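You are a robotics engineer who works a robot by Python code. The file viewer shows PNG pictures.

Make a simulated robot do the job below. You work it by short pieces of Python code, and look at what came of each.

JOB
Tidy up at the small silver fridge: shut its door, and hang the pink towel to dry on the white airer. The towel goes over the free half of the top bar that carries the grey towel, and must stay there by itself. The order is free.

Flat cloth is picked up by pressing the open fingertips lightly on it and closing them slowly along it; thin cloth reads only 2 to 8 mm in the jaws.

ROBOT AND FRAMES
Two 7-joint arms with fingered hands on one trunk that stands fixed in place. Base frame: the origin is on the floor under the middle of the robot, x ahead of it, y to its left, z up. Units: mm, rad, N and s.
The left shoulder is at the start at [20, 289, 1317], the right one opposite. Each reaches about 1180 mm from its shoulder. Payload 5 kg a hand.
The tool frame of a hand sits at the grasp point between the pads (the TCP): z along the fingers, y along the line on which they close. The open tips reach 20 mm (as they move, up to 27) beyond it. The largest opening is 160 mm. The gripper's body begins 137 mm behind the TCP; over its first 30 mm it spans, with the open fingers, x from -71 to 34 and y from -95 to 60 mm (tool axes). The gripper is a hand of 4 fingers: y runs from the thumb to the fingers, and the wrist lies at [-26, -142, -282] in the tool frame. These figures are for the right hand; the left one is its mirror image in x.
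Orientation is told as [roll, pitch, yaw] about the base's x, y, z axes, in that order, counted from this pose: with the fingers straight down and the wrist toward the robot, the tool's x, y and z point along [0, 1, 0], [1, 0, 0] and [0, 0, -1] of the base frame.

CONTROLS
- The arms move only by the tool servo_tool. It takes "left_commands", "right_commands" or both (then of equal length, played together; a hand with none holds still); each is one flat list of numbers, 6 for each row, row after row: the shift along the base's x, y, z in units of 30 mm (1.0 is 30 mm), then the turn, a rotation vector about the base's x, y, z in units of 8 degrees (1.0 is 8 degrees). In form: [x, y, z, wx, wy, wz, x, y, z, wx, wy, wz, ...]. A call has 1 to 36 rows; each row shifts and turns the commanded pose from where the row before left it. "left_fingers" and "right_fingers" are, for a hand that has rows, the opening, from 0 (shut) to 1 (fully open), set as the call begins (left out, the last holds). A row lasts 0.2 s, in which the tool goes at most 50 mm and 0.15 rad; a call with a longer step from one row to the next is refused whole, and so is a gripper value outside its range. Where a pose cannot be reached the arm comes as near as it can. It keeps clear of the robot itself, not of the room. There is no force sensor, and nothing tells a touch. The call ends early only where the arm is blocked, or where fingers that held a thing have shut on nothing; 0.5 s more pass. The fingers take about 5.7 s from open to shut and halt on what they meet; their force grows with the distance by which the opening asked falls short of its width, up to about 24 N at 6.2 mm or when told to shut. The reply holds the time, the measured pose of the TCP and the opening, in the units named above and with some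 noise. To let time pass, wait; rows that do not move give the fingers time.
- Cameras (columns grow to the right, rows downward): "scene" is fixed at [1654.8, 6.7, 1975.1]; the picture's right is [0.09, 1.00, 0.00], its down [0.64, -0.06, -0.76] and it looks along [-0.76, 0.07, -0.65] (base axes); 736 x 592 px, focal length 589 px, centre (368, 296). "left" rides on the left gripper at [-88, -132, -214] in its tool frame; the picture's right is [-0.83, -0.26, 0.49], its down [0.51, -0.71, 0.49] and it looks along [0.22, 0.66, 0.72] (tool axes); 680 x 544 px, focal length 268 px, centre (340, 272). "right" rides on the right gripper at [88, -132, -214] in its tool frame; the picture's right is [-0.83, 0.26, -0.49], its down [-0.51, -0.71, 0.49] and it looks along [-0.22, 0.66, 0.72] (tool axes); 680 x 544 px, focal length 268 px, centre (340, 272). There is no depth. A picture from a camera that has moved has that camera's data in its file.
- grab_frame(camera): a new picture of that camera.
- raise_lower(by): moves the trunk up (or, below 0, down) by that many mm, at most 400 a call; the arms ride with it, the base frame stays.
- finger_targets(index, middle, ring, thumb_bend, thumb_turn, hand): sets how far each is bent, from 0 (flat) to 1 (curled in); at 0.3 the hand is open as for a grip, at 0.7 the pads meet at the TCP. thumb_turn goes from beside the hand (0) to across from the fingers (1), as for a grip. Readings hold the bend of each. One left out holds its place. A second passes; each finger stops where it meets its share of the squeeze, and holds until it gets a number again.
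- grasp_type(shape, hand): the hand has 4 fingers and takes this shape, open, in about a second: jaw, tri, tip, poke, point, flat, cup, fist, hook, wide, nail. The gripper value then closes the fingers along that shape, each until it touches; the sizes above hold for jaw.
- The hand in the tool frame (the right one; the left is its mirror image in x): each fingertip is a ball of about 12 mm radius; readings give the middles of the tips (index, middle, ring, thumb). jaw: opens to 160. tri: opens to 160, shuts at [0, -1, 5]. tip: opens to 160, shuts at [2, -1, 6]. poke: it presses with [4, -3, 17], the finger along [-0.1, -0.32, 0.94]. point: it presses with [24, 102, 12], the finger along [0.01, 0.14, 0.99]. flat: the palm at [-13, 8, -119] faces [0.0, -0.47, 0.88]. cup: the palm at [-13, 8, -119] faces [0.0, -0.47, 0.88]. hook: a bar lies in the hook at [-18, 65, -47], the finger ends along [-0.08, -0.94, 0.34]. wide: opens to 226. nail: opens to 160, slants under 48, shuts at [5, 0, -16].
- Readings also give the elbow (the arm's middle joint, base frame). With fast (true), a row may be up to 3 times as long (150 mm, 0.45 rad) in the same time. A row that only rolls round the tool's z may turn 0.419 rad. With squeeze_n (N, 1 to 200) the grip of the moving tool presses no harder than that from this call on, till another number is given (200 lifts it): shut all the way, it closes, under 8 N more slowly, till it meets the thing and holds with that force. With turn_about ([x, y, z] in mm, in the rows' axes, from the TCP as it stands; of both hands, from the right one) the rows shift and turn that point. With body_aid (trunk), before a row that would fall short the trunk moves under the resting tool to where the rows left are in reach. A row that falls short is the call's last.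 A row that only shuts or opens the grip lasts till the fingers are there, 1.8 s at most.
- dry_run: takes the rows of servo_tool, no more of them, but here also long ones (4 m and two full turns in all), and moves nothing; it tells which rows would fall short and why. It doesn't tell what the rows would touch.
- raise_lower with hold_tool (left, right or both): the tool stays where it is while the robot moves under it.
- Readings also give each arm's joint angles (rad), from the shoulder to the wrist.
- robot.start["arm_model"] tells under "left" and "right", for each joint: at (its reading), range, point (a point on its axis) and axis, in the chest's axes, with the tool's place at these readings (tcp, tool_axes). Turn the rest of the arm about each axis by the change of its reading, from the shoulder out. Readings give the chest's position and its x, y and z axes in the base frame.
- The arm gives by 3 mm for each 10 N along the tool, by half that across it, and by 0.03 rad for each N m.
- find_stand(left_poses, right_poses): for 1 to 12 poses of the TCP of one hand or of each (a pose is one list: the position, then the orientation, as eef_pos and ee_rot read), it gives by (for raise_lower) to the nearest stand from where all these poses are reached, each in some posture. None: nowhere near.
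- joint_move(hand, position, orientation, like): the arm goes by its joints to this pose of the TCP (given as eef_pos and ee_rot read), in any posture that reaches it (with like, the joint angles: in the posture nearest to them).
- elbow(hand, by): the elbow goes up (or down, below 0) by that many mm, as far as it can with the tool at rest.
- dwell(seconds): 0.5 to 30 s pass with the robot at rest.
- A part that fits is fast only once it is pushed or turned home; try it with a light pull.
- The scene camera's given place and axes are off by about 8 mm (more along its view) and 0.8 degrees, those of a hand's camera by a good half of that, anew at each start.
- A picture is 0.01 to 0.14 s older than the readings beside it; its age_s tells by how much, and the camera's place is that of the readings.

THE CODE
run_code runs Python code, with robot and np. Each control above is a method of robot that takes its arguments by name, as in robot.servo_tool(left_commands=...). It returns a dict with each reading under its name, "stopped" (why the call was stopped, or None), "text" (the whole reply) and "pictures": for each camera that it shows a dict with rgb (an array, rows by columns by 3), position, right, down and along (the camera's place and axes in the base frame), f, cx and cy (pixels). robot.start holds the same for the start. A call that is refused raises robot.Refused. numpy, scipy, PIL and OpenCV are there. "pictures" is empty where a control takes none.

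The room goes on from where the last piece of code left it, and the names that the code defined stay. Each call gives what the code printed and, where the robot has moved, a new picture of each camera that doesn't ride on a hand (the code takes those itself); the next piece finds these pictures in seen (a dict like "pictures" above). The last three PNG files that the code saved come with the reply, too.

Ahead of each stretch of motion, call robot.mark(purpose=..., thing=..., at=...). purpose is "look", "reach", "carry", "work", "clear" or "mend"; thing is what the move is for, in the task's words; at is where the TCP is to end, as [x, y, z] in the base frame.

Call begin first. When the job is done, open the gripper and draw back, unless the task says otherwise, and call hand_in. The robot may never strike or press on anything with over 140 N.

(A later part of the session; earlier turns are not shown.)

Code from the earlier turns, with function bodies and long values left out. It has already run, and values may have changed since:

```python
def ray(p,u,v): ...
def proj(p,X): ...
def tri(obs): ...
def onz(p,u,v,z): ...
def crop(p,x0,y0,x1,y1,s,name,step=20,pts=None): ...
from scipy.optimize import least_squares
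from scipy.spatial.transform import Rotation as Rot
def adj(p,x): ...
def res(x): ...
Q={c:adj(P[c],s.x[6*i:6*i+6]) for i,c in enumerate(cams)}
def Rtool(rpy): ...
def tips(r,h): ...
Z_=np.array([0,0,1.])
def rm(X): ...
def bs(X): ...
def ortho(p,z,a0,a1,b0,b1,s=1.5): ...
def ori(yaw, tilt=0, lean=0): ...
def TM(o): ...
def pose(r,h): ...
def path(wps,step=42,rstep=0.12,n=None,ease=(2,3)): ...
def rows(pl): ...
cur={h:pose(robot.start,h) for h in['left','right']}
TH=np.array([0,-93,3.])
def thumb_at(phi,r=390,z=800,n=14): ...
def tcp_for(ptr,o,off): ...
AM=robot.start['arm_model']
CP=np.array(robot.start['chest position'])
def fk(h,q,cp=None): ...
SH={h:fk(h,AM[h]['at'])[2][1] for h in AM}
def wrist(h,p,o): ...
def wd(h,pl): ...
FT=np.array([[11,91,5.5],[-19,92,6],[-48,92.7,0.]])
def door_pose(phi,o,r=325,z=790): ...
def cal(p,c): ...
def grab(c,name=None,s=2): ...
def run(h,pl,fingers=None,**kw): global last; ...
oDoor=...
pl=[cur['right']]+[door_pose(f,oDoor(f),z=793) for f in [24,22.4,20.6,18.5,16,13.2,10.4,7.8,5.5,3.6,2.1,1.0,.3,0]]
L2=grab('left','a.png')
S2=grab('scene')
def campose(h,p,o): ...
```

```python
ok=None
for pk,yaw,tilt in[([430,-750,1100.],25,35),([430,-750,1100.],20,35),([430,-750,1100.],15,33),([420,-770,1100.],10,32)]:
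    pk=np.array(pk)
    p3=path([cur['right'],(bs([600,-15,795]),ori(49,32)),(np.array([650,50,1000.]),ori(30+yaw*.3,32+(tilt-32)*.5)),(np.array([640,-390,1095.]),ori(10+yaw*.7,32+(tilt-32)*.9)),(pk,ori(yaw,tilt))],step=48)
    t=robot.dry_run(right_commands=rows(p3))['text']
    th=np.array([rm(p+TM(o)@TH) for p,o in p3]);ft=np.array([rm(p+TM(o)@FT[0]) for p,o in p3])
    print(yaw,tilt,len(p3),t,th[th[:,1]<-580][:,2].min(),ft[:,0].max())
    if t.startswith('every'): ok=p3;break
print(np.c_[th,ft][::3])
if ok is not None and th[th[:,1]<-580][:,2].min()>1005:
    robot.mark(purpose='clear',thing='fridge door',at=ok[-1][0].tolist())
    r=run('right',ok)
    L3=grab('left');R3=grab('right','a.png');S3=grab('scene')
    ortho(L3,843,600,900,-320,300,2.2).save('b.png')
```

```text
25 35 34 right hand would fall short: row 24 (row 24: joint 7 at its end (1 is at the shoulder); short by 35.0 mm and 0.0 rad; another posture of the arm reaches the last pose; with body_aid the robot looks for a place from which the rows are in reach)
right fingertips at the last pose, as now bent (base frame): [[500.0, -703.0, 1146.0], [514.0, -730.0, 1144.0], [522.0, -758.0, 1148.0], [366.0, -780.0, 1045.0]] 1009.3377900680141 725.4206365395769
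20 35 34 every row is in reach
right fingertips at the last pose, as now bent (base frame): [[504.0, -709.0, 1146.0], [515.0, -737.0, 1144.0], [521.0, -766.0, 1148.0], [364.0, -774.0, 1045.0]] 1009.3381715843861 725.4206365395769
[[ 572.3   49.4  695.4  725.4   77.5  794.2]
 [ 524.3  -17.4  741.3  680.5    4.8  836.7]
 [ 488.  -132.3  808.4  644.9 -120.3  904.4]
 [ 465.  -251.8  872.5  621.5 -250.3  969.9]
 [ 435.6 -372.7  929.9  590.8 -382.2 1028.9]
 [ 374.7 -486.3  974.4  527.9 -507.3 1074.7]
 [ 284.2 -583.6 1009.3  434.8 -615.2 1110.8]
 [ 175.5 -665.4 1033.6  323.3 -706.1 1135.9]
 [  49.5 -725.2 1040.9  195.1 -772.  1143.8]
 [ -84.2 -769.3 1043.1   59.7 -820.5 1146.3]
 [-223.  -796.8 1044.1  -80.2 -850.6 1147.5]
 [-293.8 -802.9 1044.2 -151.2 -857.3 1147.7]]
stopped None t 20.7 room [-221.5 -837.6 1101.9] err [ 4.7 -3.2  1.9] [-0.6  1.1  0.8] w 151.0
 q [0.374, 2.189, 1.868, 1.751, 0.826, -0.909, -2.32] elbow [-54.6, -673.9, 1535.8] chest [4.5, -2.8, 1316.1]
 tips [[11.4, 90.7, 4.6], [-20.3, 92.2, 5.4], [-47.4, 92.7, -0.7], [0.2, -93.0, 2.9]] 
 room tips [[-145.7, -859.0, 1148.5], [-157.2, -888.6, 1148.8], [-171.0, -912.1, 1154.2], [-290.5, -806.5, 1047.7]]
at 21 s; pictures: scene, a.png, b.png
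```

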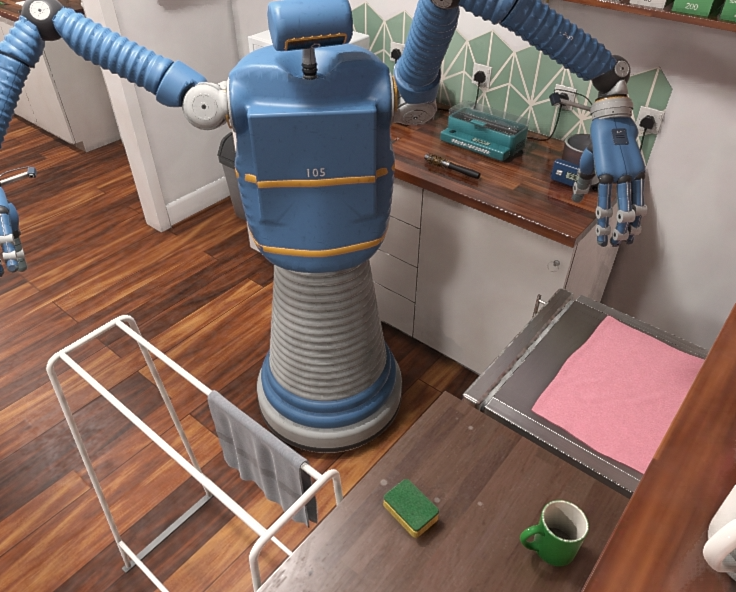

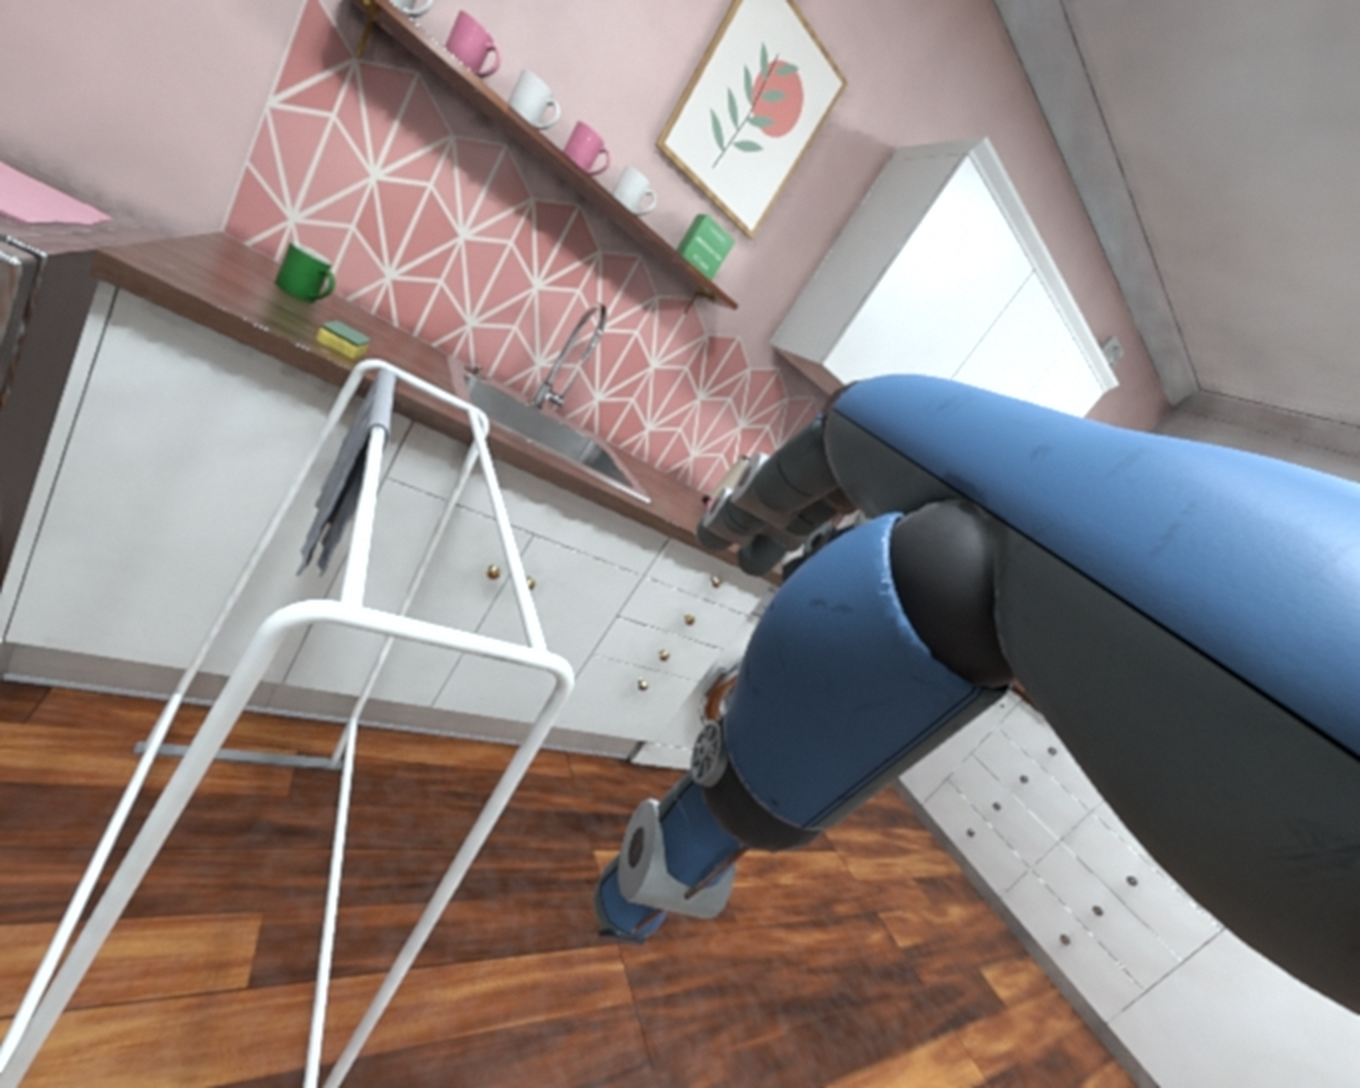

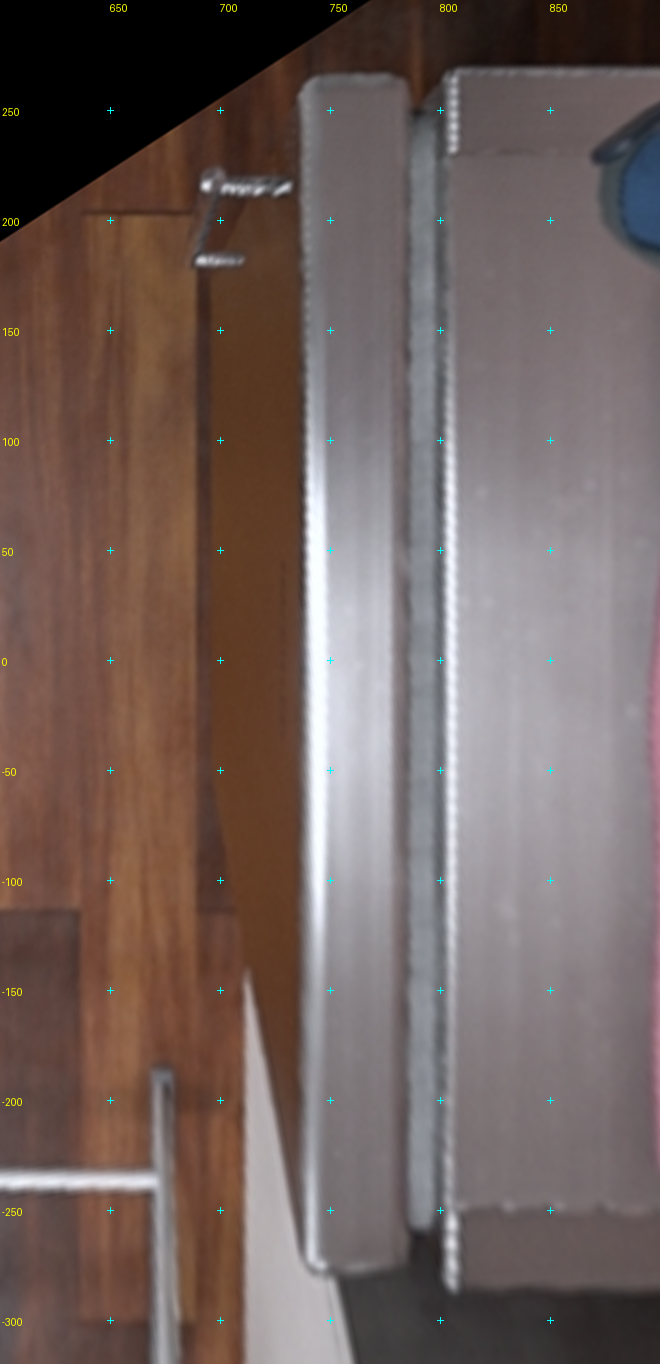

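```python
for n,o in dict(b1far=[(S3,116,321.5),(R3,175.5,308)],b2far=[(S3,60,354),(R3,270,329)],g2=[(S3,210.5,393),(R3,189.5,215)],b1=[(S3,322,479),(R3,193.5,183.5)],wc=[(S3,445,390.7),(R3,47.5,125.5)],tA=[(S3,531.5,409.5),(R3,13,110.5)]).items():
    X,e=tri(o);print(n,rm(X),e)
print(last['left_eef_pos'],last['left_ee_rot'],cur['left'][0],robot.dry_run(left_commands=[0]*6)['text'],tips(last,'left'))
for yaw,lean in[(-40,3),(-38,3),(-35,3),(-35,0)]:
    oG=ori(yaw,0,lean);G=bs([1045,145,872])
    a1=path([cur['left'],(bs([1025,140,1010]),ori(yaw*.92,0,lean)),(G+[0,0,40],oG)])
    a2=path([a1[-1],(G,oG)],step=40,ease=(0,0))
    a3=path([a2[-1],(bs([1030,105,1000]),oG),(bs([950,-60,1240]),ori(-35,3,0)),(bs([560,-480,1370]),ori(-38,18)),(bs([155,-790,1370]),ori(-42,30))],step=140,ease=(0,0))
    a4=path([a3[-1],(bs([155,-780,1130]),ori(-42,15)),(bs([155,-700,1070]),ori(-42,10)),(bs([155,-620,900]),ori(-42,10))],step=100,ease=(0,0))
    al=a1[:-1:2]+a2+a3[1:]+a4[1:]
    print(yaw,lean,len(a1),wd('left',al),robot.dry_run(left_commands=rows(al))['text'])
```

```text
b1far [ -36.6 -726.1  949.2] [array([ 0.1, -0.1]), array([0.3, 0.1])]
b2far [ -35.1 -876.   950.1] [array([ 1.3, -0.3]), array([1.6, 0.5])]
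g2 [ 342.9 -725.1  953.5] [array([ 0.1, -0.1]), array([0.1, 0.1])]
b1 [ 684.3 -723.8  949.2] [array([-0.1,  0. ]), array([-0.1, -0.1])]
wc [ 726.  -348.2  903.4] [array([-0.7,  1.3]), array([-1.2, -1.4])]
tA [ 897.9 -224.2  852.5] [array([-0.5,  1.1]), array([-0.9, -1. ])]
[525.5, 640.7, 1218.1] [0.0, 0.001, 0.0] [ 525.9  643.3 1216.8] every row is in reach
left fingertips at the last pose, as now bent (base frame): [[616.0, 631.0, 1214.0], [617.0, 661.0, 1213.0], [618.0, 690.0, 1219.0], [432.0, 642.0, 1216.0]] [[ 616.2  630.4 1213.2]
 [ 616.6  659.4 1211.8]
 [ 619.2  689.7 1217.7]
 [ 432.7  640.4 1214.8]]
-40 3 14 [557. 594. 666. 732. 785. 822. 838. 840. 843. 847. 815. 790. 771. 743. 704. 666. 639. 626. 631. 655. 696. 752. 750. 755. 755. 695. 653. 643.] left hand would fall short: row 21, 22, 23, 24, 25 (row 21: joint 2, 5 at its end (1 is at the shoulder); short by 97.0 mm and 0.035 rad; another posture of the arm reaches the last pose; with body_aid the robot looks for a place from which the rows are in reach)
left fingertips at the last pose, as now bent (base frame): [[607.0, -399.0, 913.0], [628.0, -377.0, 912.0], [647.0, -355.0, 918.0], [479.0, -269.0, 883.0]]
-38 3 14 [557. 593. 664. 728. 781. 817. 833. 835. 838. 842. 810. 786. 771. 743. 703. 666. 639. 626. 631. 655. 696. 752. 750. 755. 755. 695. 653. 643.] left hand would fall short: row 21, 22, 23, 24, 25 (row 21: joint 2, 5 at its end (1 is at the shoulder); short by 97.0 mm and 0.035 rad; another posture of the arm reaches the last pose; with body_aid the robot looks for a place from which the rows are in reach)
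left fingertips at the last pose, as now bent (base frame): [[607.0, -399.0, 913.0], [628.0, -377.0, 912.0], [647.0, -356.0, 918.0], [479.0, -269.0, 883.0]]
-35 3 14 [557. 592. 661. 723. 775. 810. 825. 828. 831. 835. 802. 781. 770. 743. 703. 666. 639. 626. 631. 655. 696. 752. 750. 755. 755. 695. 653. 643.] left hand would fall short: row 21, 22, 23, 24, 25 (row 21: joint 2, 5 at its end (1 is at the shoulder); short by 97.0 mm and 0.035 rad; another posture of the arm reaches the last pose; with body_aid the robot looks for a place from which the rows are in reach)
left fingertips at the last pose, as now bent (base frame): [[607.0, -399.0, 913.0], [628.0, -377.0, 912.0], [647.0, -356.0, 918.0], [479.0, -269.0, 883.0]]
-35 0 14 [557. 595. 668. 735. 789. 825. 840. 843. 846. 849. 817. 792. 773. 740. 700. 664. 638. 626. 631. 655. 696. 752. 750. 755. 755. 695. 653. 643.] left hand would fall short: row 21, 22, 23, 24, 25 (row 21: joint 2, 5 at its end (1 is at the shoulder); short by 97.0 mm and 0.035 rad; another posture of the arm reaches the last pose; with body_aid the robot looks for a place from which the rows are in reach)
left fingertips at the last pose, as now bent (base frame): [[607.0, -399.0, 913.0], [628.0, -377.0, 912.0], [647.0, -356.0, 918.0], [479.0, -269.0, 883.0]]
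at 24 s; pictures: scene
```

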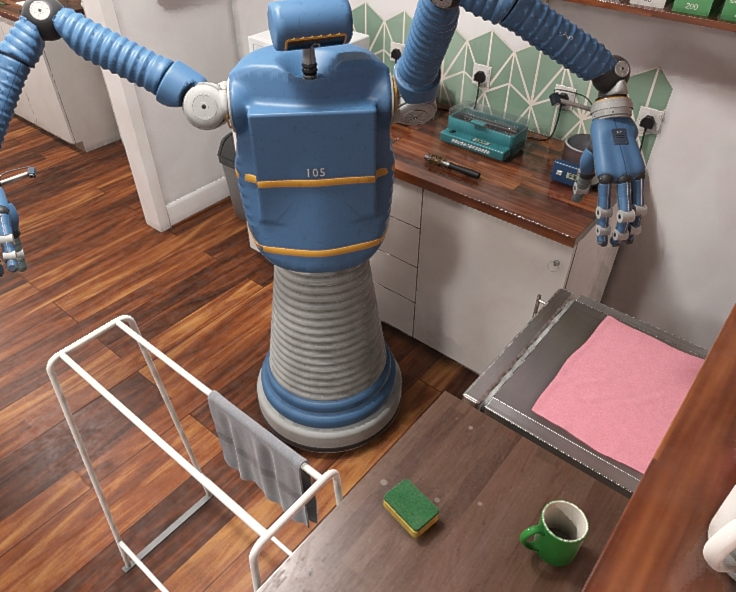

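```python
def ik_sw(h,p,o,sw,q0,dz=0):
    cp=CP+[0,0,dz];T=TM(o);sh=SH[h]+[0,0,dz];w=wrist(h,p,o);u=(w-sh)/np.linalg.norm(w-sh)
    e1=Z_-u*u[2];e1/=np.linalg.norm(e1);e2=np.cross(e1,u)  # e2 to the left
    dv=np.cos(sw)*e1+np.sin(sw)*e2
    def f(q):
        t,R,pts,_=fk(h,q,cp);e=pts[3]-sh;e=e-u*(e@u);e/=np.linalg.norm(e)
        return np.r_[(t-p)/300,Rot.from_matrix(R@T.T).as_rotvec(),(e-dv)*.5]
    s=least_squares(f,q0,method='lm',max_nfev=400);return s.x,s.cost
np.set_printoptions(precision=2)
for nm,pr,o in[('grasp',[1045,145,872],ori(-37,0,3)),('mid',[950,-60,1240],ori(-35,3)),('mid2',[560,-480,1370],ori(-38,18)),('top30',[155,-790,1350],ori(-42,30)),('top15',[155,-790,1350],ori(-45,15)),('top45',[155,-790,1350],ori(-45,45)),('top60',[155,-790,1350],ori(-45,60)),('low',[155,-780,1130],ori(-45,15)),('end',[155,-620,900],ori(-45,10))]:
    print(nm,wd('left',[(bs(pr),o)]))
    q=np.array([2.3,0,0,1.3,-2.5,1,1.]) 
    for sw in range(-20,161,20):
        q,c=ik_sw('left',bs(pr),o,np.radians(sw),q)
        rg=np.array(AM['left']['range']);print('  ',sw,q,round(c,4),[i+1 for i in range(7) if not rg[i,0]<q[i]<rg[i,1]])
```

```text
grasp [840.]
   -20 [ 1.7   0.8  -0.44  0.62 -2.04  1.2   1.14] 0.0 []
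   0 [ 1.74  0.9  -0.13  0.62 -2.41  1.11  1.22] 0.0 []
   20 [ 1.73  1.    0.2   0.62 -2.79  1.06  1.32] 0.0 []
   40 [ 1.65  1.09  0.61  0.62 -3.18  1.04  1.45] 0.0 [5]
   60 [ 1.47  1.16  1.11  0.62 -3.58  1.06  1.57] 0.0 [5]
   80 [ 1.21  1.18  1.68  0.62 -3.95  1.13  1.68] 0.0 [5]
   100 [ 0.97  1.14  2.23  0.62 -4.31  1.22  1.74] 0.0 [5]
   120 [ 0.83  1.06  2.7   0.62 -4.65  1.33  1.77] 0.0 [3, 5]
   140 [ 0.78  0.96  3.07  0.62 -4.98  1.44  1.76] 0.0 [3, 5]
   160 [ 0.8   0.86  3.39  0.62 -5.31  1.54  1.71] 0.0 [3, 5]
mid [762.]
   -20 [ 2.38  0.29 -0.77  1.14 -2.06  1.28  1.45] 0.0 []
   0 [ 2.49  0.44 -0.51  1.14 -2.39  1.13  1.57] 0.0 []
   20 [ 2.57  0.61 -0.25  1.14 -2.77  1.03  1.76] 0.0 []
   40 [ 2.6   0.79  0.03  1.14 -3.18  0.99  1.99] 0.0 [5]
   60 [ 2.54  0.96  0.37  1.14 -3.59  1.04  2.21] 0.0 [5]
   80 [ 2.34  1.11  0.85  1.14 -3.96  1.16  2.39] 0.0 [5]
   100 [ 1.93  1.18  1.52  1.14 -4.29  1.32  2.5 ] 0.0 [5]
   120 [ 1.5   1.13  2.21  1.14 -4.59  1.51  2.55] 0.0 [5]
   140 [ 1.27  0.99  2.71  1.14 -4.88  1.7   2.55] 0.0 [3, 5]
   160 [ 1.2   0.81  3.07  1.14 -5.18  1.89  2.49] 0.0 [3, 5]
mid2 [626.]
   -20 [ 2.83 -0.29 -0.12  1.68 -1.74  0.75  1.66] 0.0 []
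   0 [ 2.83 -0.04  0.13  1.68 -2.08  0.5   1.82] 0.0 []
   20 [ 2.77  0.2   0.38  1.68 -2.79  0.32  2.34] 0.0 []
   40 [ 2.64  0.42  0.66  1.68 -3.79  0.36  3.16] 0.0 [5, 7]
   60 [ 2.43  0.59  1.01  1.68 -4.34  0.58  3.52] 0.0 [5, 7]
   80 [ 2.14  0.67  1.42  1.68 -4.63  0.84  3.61] 0.0 [5, 7]
   100 [ 1.82  0.66  1.87  1.68 -4.85  1.11  3.6 ] 0.0 [5, 7]
   120 [ 1.56  0.54  2.26  1.68 -5.05  1.37  3.53] 0.0 [5, 7]
   140 [ 1.37  0.35  2.58  1.68 -5.27  1.61  3.42] 0.0 [3, 5, 7]
   160 [ 1.27  0.12  2.85  1.68 -5.52  1.82  3.25] 0.0 [3, 5, 7]
top30 [746.]
   -20 [ 2.76 -0.67  0.5   1.22 -2.    0.12  2.32] 0.0 [2]
   0 [ 2.63 -0.51  0.72  1.22 -1.16 -0.12  1.2 ] 0.0 [2]
   20 [ 2.47 -0.38  0.94  1.22 -1.61 -0.33  1.38] 0.0 []
   40 [ 2.3  -0.29  1.18  1.22 -1.82 -0.53  1.3 ] 0.0 []
   60 [ 2.11 -0.24  1.42  1.22 -2.01 -0.73  1.18] 0.0 []
   80 [ 1.91 -0.23  1.67  1.22 -2.19 -0.9   1.04] 0.0 []
   100 [ 1.72 -0.27  1.91  1.22 -2.38 -1.06  0.88] 0.0 []
   120 [ 1.54 -0.36  2.15  1.22 -2.59 -1.19  0.7 ] 0.0 []
   140 [ 1.37 -0.48  2.37  1.22 -2.8  -1.28  0.5 ] 0.0 [2]
   160 [ 1.23 -0.63  2.59  1.22 -3.03 -1.32  0.29] 0.0 [2, 3, 5]
top15 [816.]
   -20 [ 2.58 -0.7   0.36  0.82 -2.68  0.6   2.97] 0.0 [2]
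   0 [ 2.5  -0.58  0.63  0.82 -3.21  0.57  3.23] 0.0 [2, 5, 7]
   20 [ 2.39 -0.49  0.9   0.82 -3.73  0.62  3.47] 0.0 [2, 5, 7]
   40 [ 2.26 -0.42  1.17  0.82 -4.17  0.72  3.63] 0.0 [2, 5, 7]
   60 [ 2.12 -0.38  1.44  0.82 -4.54  0.86  3.7 ] 0.0 [5, 7]
   80 [ 1.98 -0.38  1.7   0.82 -4.86  1.    3.71] 0.0 [5, 7]
   100 [ 1.84 -0.42  1.97  0.82 -5.16  1.14  3.66] 0.0 [2, 5, 7]
   120 [ 1.71 -0.49  2.24  0.83 -5.44  1.26  3.57] 0.0 [2, 5, 7]
   140 [ 1.6  -0.58  2.51  0.83 -5.73  1.36  3.46] 0.0 [2, 5, 7]
   160 [ 1.52 -0.7   2.78  0.83 -6.03  1.41  3.32] 0.0 [2, 3, 5, 7]
top45 [694.]
   -20 [ 2.79 -0.68  0.52  1.44 -0.15  0.42  0.47] 0.0 [2]
   0 [ 2.63 -0.5   0.71  1.44  0.13  0.42 -0.11] 0.0 [2]
   20 [ 2.46 -0.34  0.91  1.44  0.36  0.48 -0.64] 0.0 []
   40 [ 2.27 -0.23  1.12  1.44  0.47  0.58 -1.08] 0.0 []
   60 [ 2.05 -0.16  1.36  1.44  0.5   0.69 -1.43] 0.0 []
   80 [ 1.83 -0.13  1.59  1.44  0.47  0.81 -1.74] 0.0 []
   100 [ 1.61 -0.17  1.83  1.44  0.41  0.91 -2.02] 0.0 []
   120 [ 1.4  -0.25  2.06  1.44  0.31  0.99 -2.3 ] 0.0 []
   140 [ 1.21 -0.37  2.27  1.44  0.19  1.05 -2.57] 0.0 []
   160 [ 1.04 -0.53  2.47  1.44  0.07  1.08 -2.84] 0.0 [2]
top60 [668.]
   -20 [ 2.74 -0.73  0.52  1.53  0.09  0.83  0.28] 0.0 [2]
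   0 [ 2.57 -0.54  0.68  1.53  0.07  0.85 -0.05] 0.0 [2]
   20 [ 2.39 -0.37  0.86  1.53  0.05  0.87 -0.39] 0.0 []
   40 [ 2.19 -0.24  1.06  1.53  0.02  0.87 -0.71] 0.0 []
   60 [ 1.98 -0.15  1.28  1.53 -0.02  0.87 -1.04] 0.0 []
   80 [ 1.75 -0.11  1.51  1.53 -0.05  0.87 -1.37] 0.0 []
   100 [ 1.51 -0.12  1.74  1.54 -0.07  0.85 -1.7 ] 0.0 []
   120 [ 1.29 -0.19  1.97  1.54 -0.09  0.83 -2.04] 0.0 []
   140 [ 1.08 -0.3   2.18  1.54 -0.1   0.81 -2.38] 0.0 []
   160 [ 0.89 -0.45  2.37  1.54 -0.1   0.78 -2.73] 0.0 [2]
low [762.]
   -20 [ 2.48 -0.82  0.33  1.14  7.33 -0.22 -7.02] 0.0 [2, 5, 7]
   0 [ 2.38 -0.65  0.56  1.14  6.01 -0.14 -5.98] 0.0 [2, 5, 7]
   20 [ 2.24 -0.51  0.79  1.14  5.04 -0.28 -5.29] 0.0 [2, 5, 7]
   40 [ 2.08 -0.4   1.02  1.14  4.68 -0.47 -5.21] 0.0 [5, 7]
   60 [ 1.91 -0.32  1.25  1.14  4.44 -0.67 -5.27] 0.0 [5, 7]
   80 [ 1.72 -0.29  1.5   1.14  4.22 -0.85 -5.38] 0.0 [5, 7]
   100 [ 1.53 -0.3   1.74  1.14  4.01 -1.01 -5.51] 0.0 [5, 7]
   120 [ 1.35 -0.35  1.98  1.14  3.8  -1.14 -5.67] 0.0 [5, 7]
   140 [ 1.18 -0.44  2.22  1.14  3.57 -1.25 -5.85] 0.0 [2, 5, 7]
   160 [ 1.03 -0.57  2.45  1.14  3.34 -1.31 -6.04] 0.0 [2, 5, 7]
end [643.]
   -20 [ 2.43 -0.93  0.37  1.62 -0.33  0.39  0.65] 0.0 [2]
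   0 [ 2.28 -0.71  0.51  1.62  0.12  0.36 -0.07] 0.0 [2]
   20 [ 2.11 -0.51  0.66  1.62  0.49  0.44 -0.72] 0.0 [2]
   40 [ 1.93 -0.33  0.84  1.62  0.65  0.59 -1.17] 0.0 []
   60 [ 1.73 -0.18  1.04  1.62  0.68  0.75 -1.5 ] 0.0 []
   80 [ 1.51 -0.08  1.26  1.62  0.64  0.91 -1.78] 0.0 []
   100 [ 1.27 -0.04  1.5   1.62  0.55  1.06 -2.04] 0.0 []
   120 [ 1.02 -0.05  1.74  1.62  0.43  1.19 -2.3 ] 0.0 []
   140 [ 0.79 -0.12  1.97  1.62  0.29  1.28 -2.56] 0.0 []
   160 [ 0.57 -0.24  2.18  1.62  0.12  1.33 -2.82] 0.0 []
at 24 s; pictures: none, as the robot has not moved
```

```python
np.set_printoptions(precision=1)
oG=ori(-38,0,3);G=bs([1045,145,872])
for t1,t2,t3 in[(10,28,32),(12,32,38),(15,35,45)]:
    a1=[cur['left'],(bs([1025,140,1010]),ori(-35,0,3)),(G,oG)]
    a3=path([a1[-1],(bs([1030,105,1000]),oG),(bs([950,-60,1240]),ori(-38,t1,0)),(bs([560,-480,1350]),ori(-40,t2)),(bs([155,-790,1350]),ori(-42,t3))],step=65,ease=(0,0))
    a4=path([a3[-1],(bs([155,-780,1130]),ori(-42,t3*.7)),(bs([155,-700,1070]),ori(-42,t3*.5)),(bs([155,-620,900]),ori(-42,10))],step=70,ease=(0,0))
    al=a1+a3[1:]+a4[1:]
    print(t1,t2,t3,len(al),robot.dry_run(left_commands=rows(al))['text'])
```

```text
10 28 32 35 every row is in reach
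left fingertips at the last pose, as now bent (base frame): [[607.0, -399.0, 913.0], [628.0, -377.0, 912.0], [647.0, -356.0, 918.0], [479.0, -269.0, 883.0]]
12 32 38 35 every row is in reach
left fingertips at the last pose, as now bent (base frame): [[607.0, -399.0, 913.0], [628.0, -377.0, 912.0], [647.0, -356.0, 918.0], [479.0, -269.0, 883.0]]
15 35 45 35 every row is in reach
left fingertips at the last pose, as now bent (base frame): [[607.0, -399.0, 913.0], [628.0, -377.0, 912.0], [647.0, -356.0, 918.0], [479.0, -269.0, 883.0]]
at 26 s; pictures: scene
```

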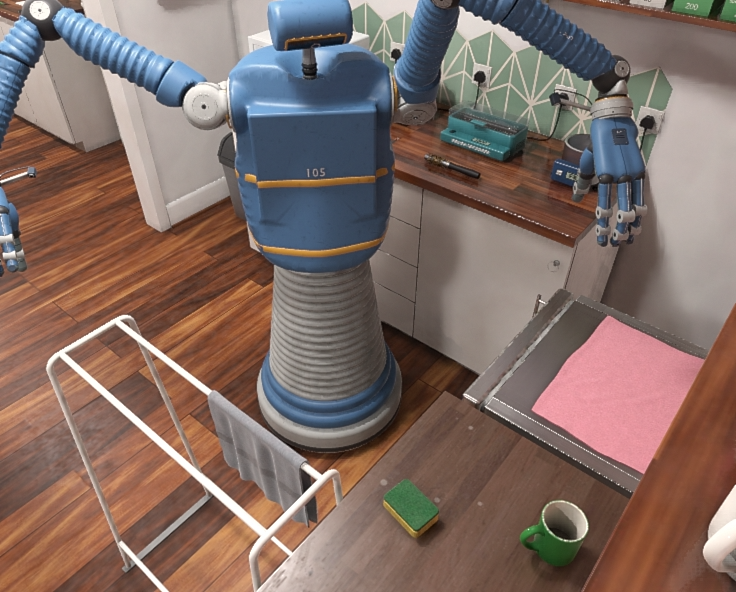

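```python
oG=ori(-38,0,2.5);G=bs([1045,142,872])
a1=path([cur['left'],(bs([1022,137,1010]),ori(-34,0,2.5)),(G+[0,0,35],oG)],step=40)
t=robot.dry_run(left_commands=rows(a1)+[0,0,-1.5,0,0,0])['text'];print(len(a1),t)
if t.startswith('every'):
    robot.mark(purpose='reach',thing='pink towel',at=G.tolist())
    r=run('left',a1,fingers=0.53)
    L4=grab('left','a.png');S4=grab('scene')
    crop(S4,560,220,736,420,6,'b.png',pts=tips(r,'left'))
    ortho(L4,851,700,1400,-320,320,1.6).save('c.png')
```

```text
14 every row is in reach
left fingertips at the last pose, as now bent (base frame): [[702.0, 774.0, 858.0], [722.0, 797.0, 859.0], [740.0, 819.0, 866.0], [564.0, 895.0, 861.0]]
stopped None t 31.6 room [1044.6  141.2  911. ] err [-0.4 -0.8  4. ] [ 0.1 -0.2 -0.2] w 84.6
 q [1.745, 0.716, -0.698, 0.689, -1.824, 1.312, 1.101] elbow [345.5, 599.1, 1345.7] chest [6.1, -0.1, 1317.7]
 tips [[-9.2, 54.1, 6.7], [19.6, 55.1, 6.6], [47.7, 55.9, 0.2], [-0.6, -55.6, 4.9]] 
 room tips [[1042.2, 86.4, 904.0], [1070.9, 88.8, 905.4], [1098.5, 91.3, 913.2], [1037.7, 196.4, 906.0]]
at 32 s; pictures: scene, a.png, b.png, c.png
```

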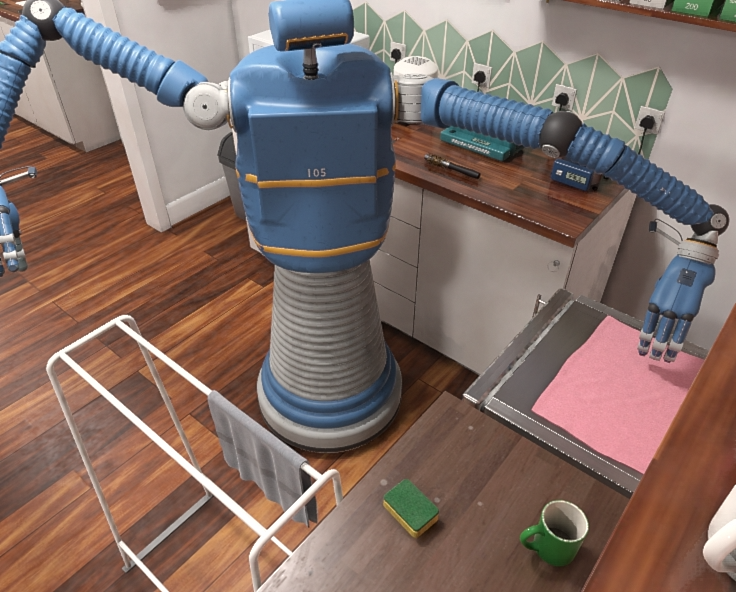

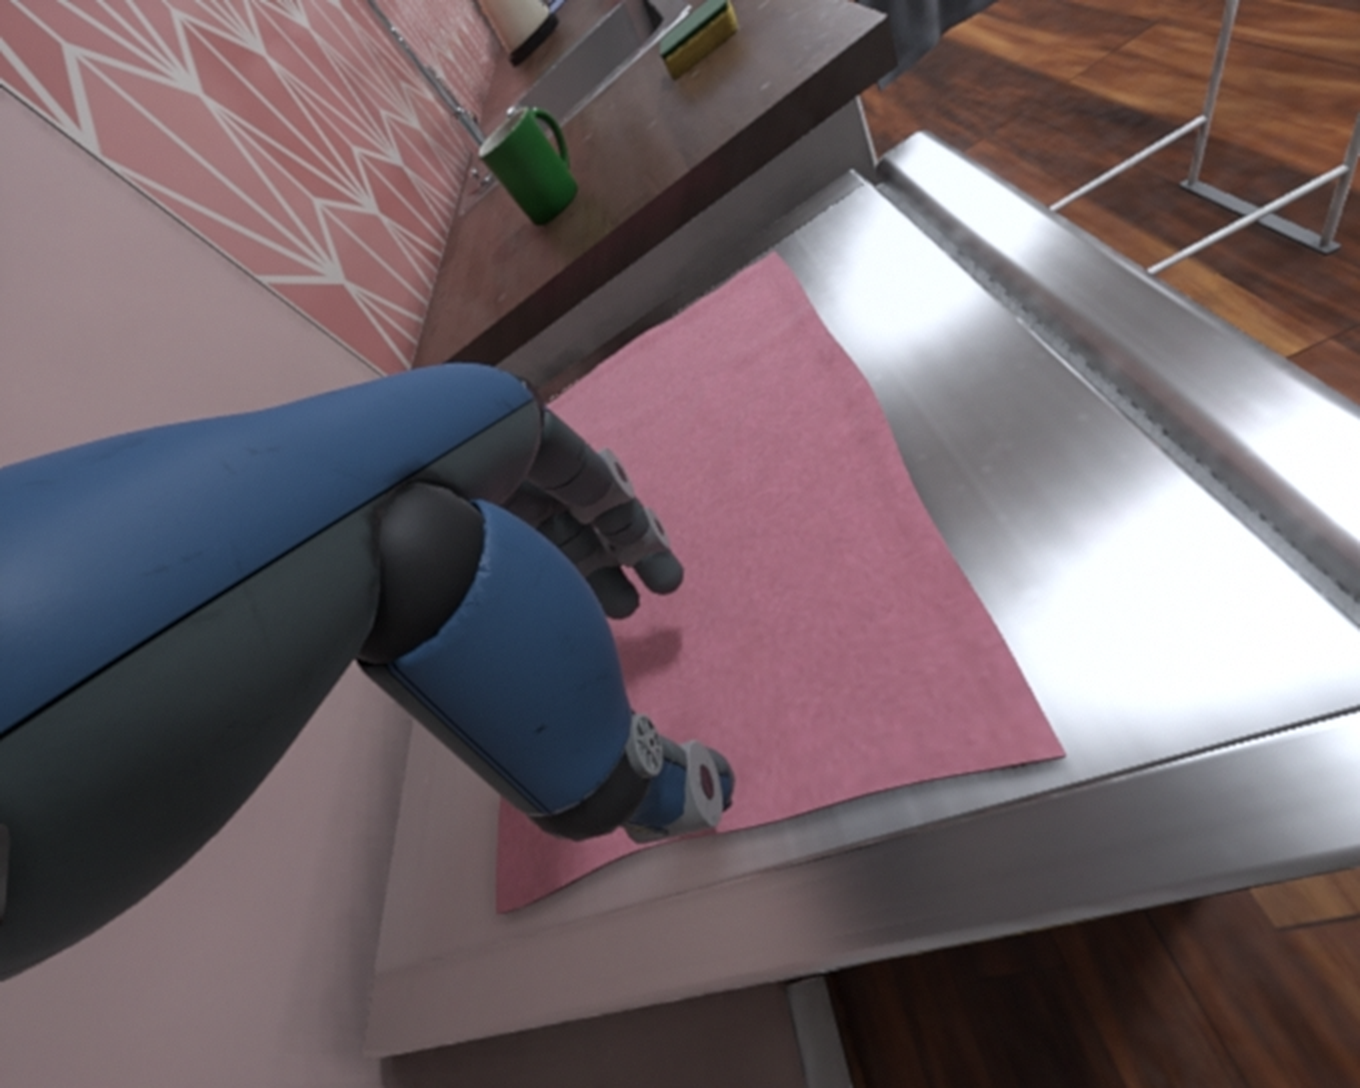

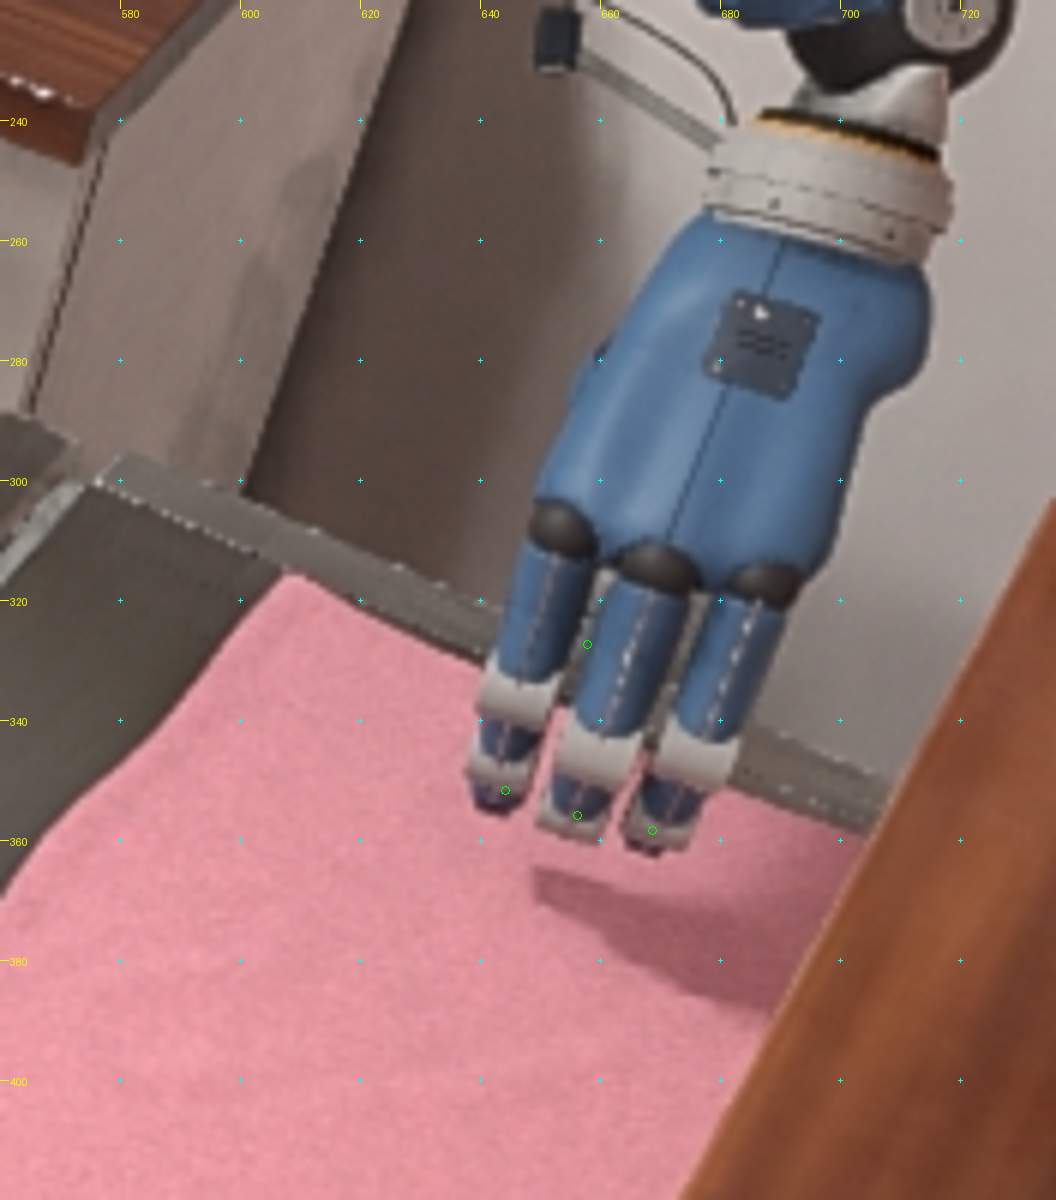

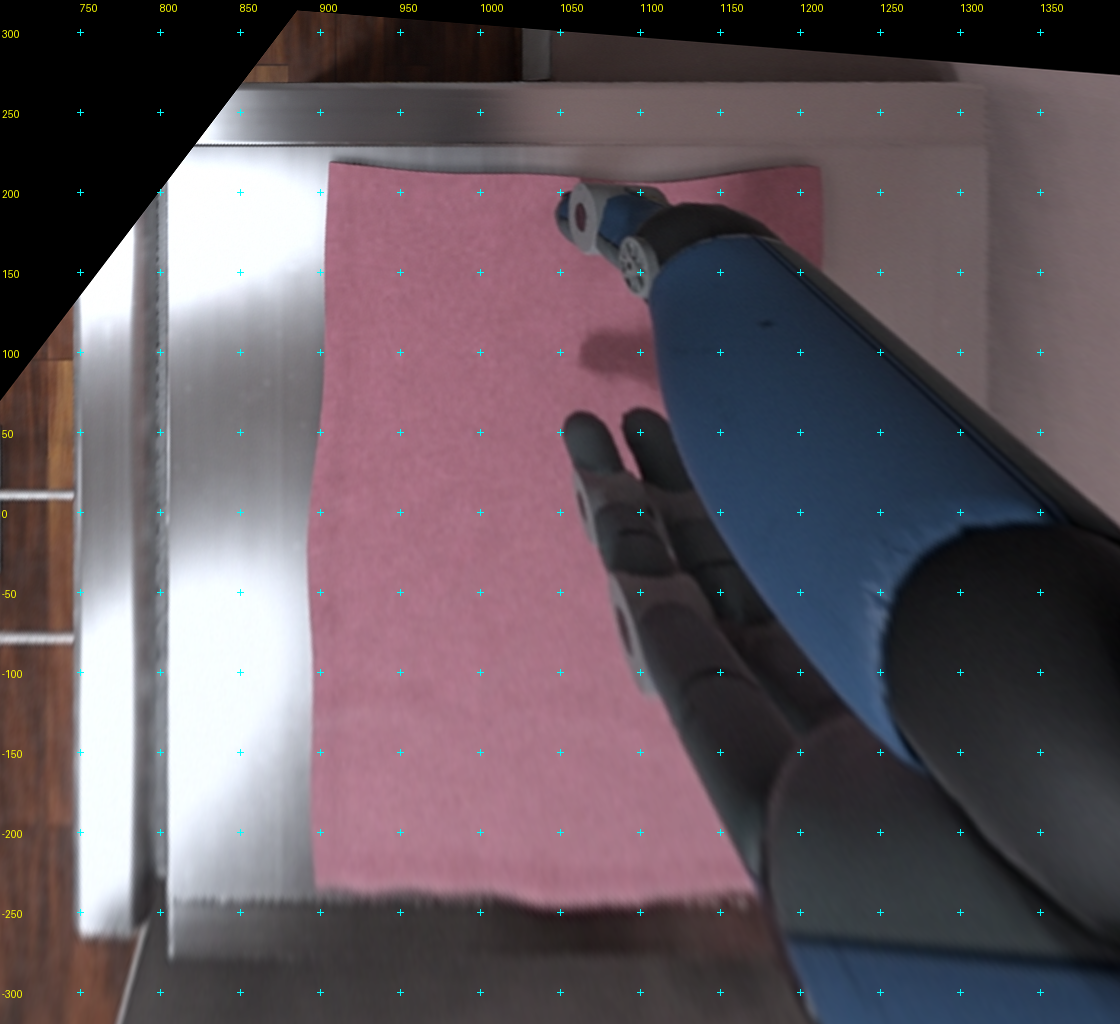

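```python
for n,o in dict(tC=[(S4,608.5,315.3),(L4,532.7,378)],tA=[(S4,531.5,409.5),(L4,388,125.5),(Q['left'],435.7,256)],fH=[(S4,484.5,406.5),(L4,426,84.5),(Q['left'],483.5,241)]).items():
    X,e=tri(o);print(n,rm(X),e)
pl=[cur['left']]+[(bs(x),oG) for x in[[1046,140,895],[1047,138.5,883],[1047,138,874],[1047,138,869],[1047,138,866]]]
r=run('left',pl)
L5=grab('left');crop(L5,260,220,460,450,5,'a.png',pts=tips(r,'left'))
```

```text
tC [906.3 220.  857. ] [array([ 0., -0.]), array([ 0.1, -0.1])]
tA [ 897.4 -223.   855.9] [array([-0.2, -0.3]), array([-0.3,  0.4]), array([ 0.1, -0.1])]
fH [ 804.2 -281.8  848.7] [array([ 0.1, -0. ]), array([0.2, 0. ]), array([-0.1, -0.2])]
stopped None t 35.6 room [1045.   136.2  872. ] err [-2.  -1.8  6. ] [-0.  -0.2 -0.2] w 84.8
 q [1.639, 0.73, -0.649, 0.611, -1.787, 1.299, 1.112] elbow [340.1, 602.7, 1309.1] chest [4.8, -0.9, 1316.1]
 tips [[-10.0, 53.7, 5.4], [19.6, 55.1, 6.6], [47.7, 55.9, 0.2], [-0.6, -55.6, 4.9]] 
 room tips [[1041.7, 81.7, 866.3], [1071.3, 83.8, 866.5], [1098.9, 86.4, 874.1], [1038.0, 191.3, 866.9]]
at 36 s; pictures: scene, a.png
```

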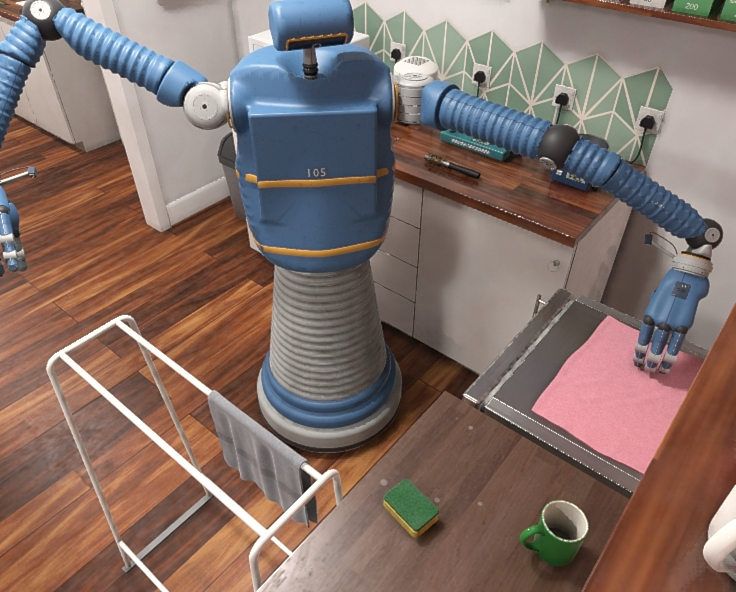

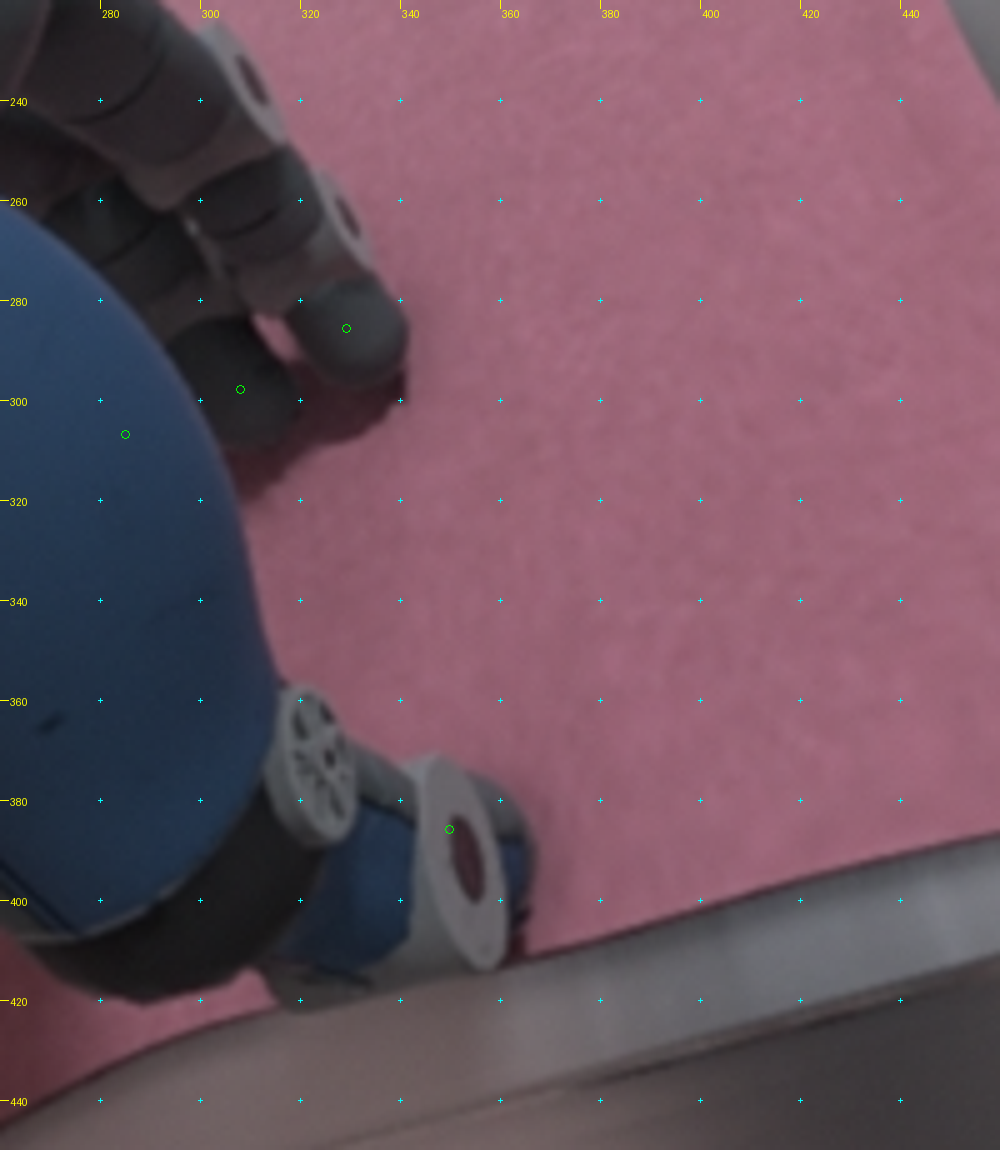

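```python
p0=cur['left'][0]
pl=[cur['left'],(p0+[0,0,-2],oG)]+[(p0+[0,0,-2.5],oG)]*16
r=run('left',pl,fingers=0.0)
L6=grab('left','a.png');S6=grab('scene');crop(S6,520,260,736,480,5,'b.png')
```

```text
stopped None t 41.7 room [1047.2  136.   869.7] err [ 0.2 -2.   6.2] [ 0.3 -0.3 -0.1] w 9.8
 q [1.634, 0.731, -0.648, 0.607, -1.784, 1.297, 1.112] elbow [341.1, 602.5, 1309.6] chest [4.8, -1.2, 1316.0]
 tips [[-9.8, 20.4, 3.0], [18.8, 6.2, 7.6], [46.8, 13.0, 1.1], [-2.1, -11.4, 3.2]] 
 room tips [[1040.1, 114.6, 866.2], [1067.0, 132.2, 863.1], [1095.2, 128.8, 871.0], [1043.9, 147.1, 866.4]]
at 42 s; pictures: scene, a.png, b.png
```

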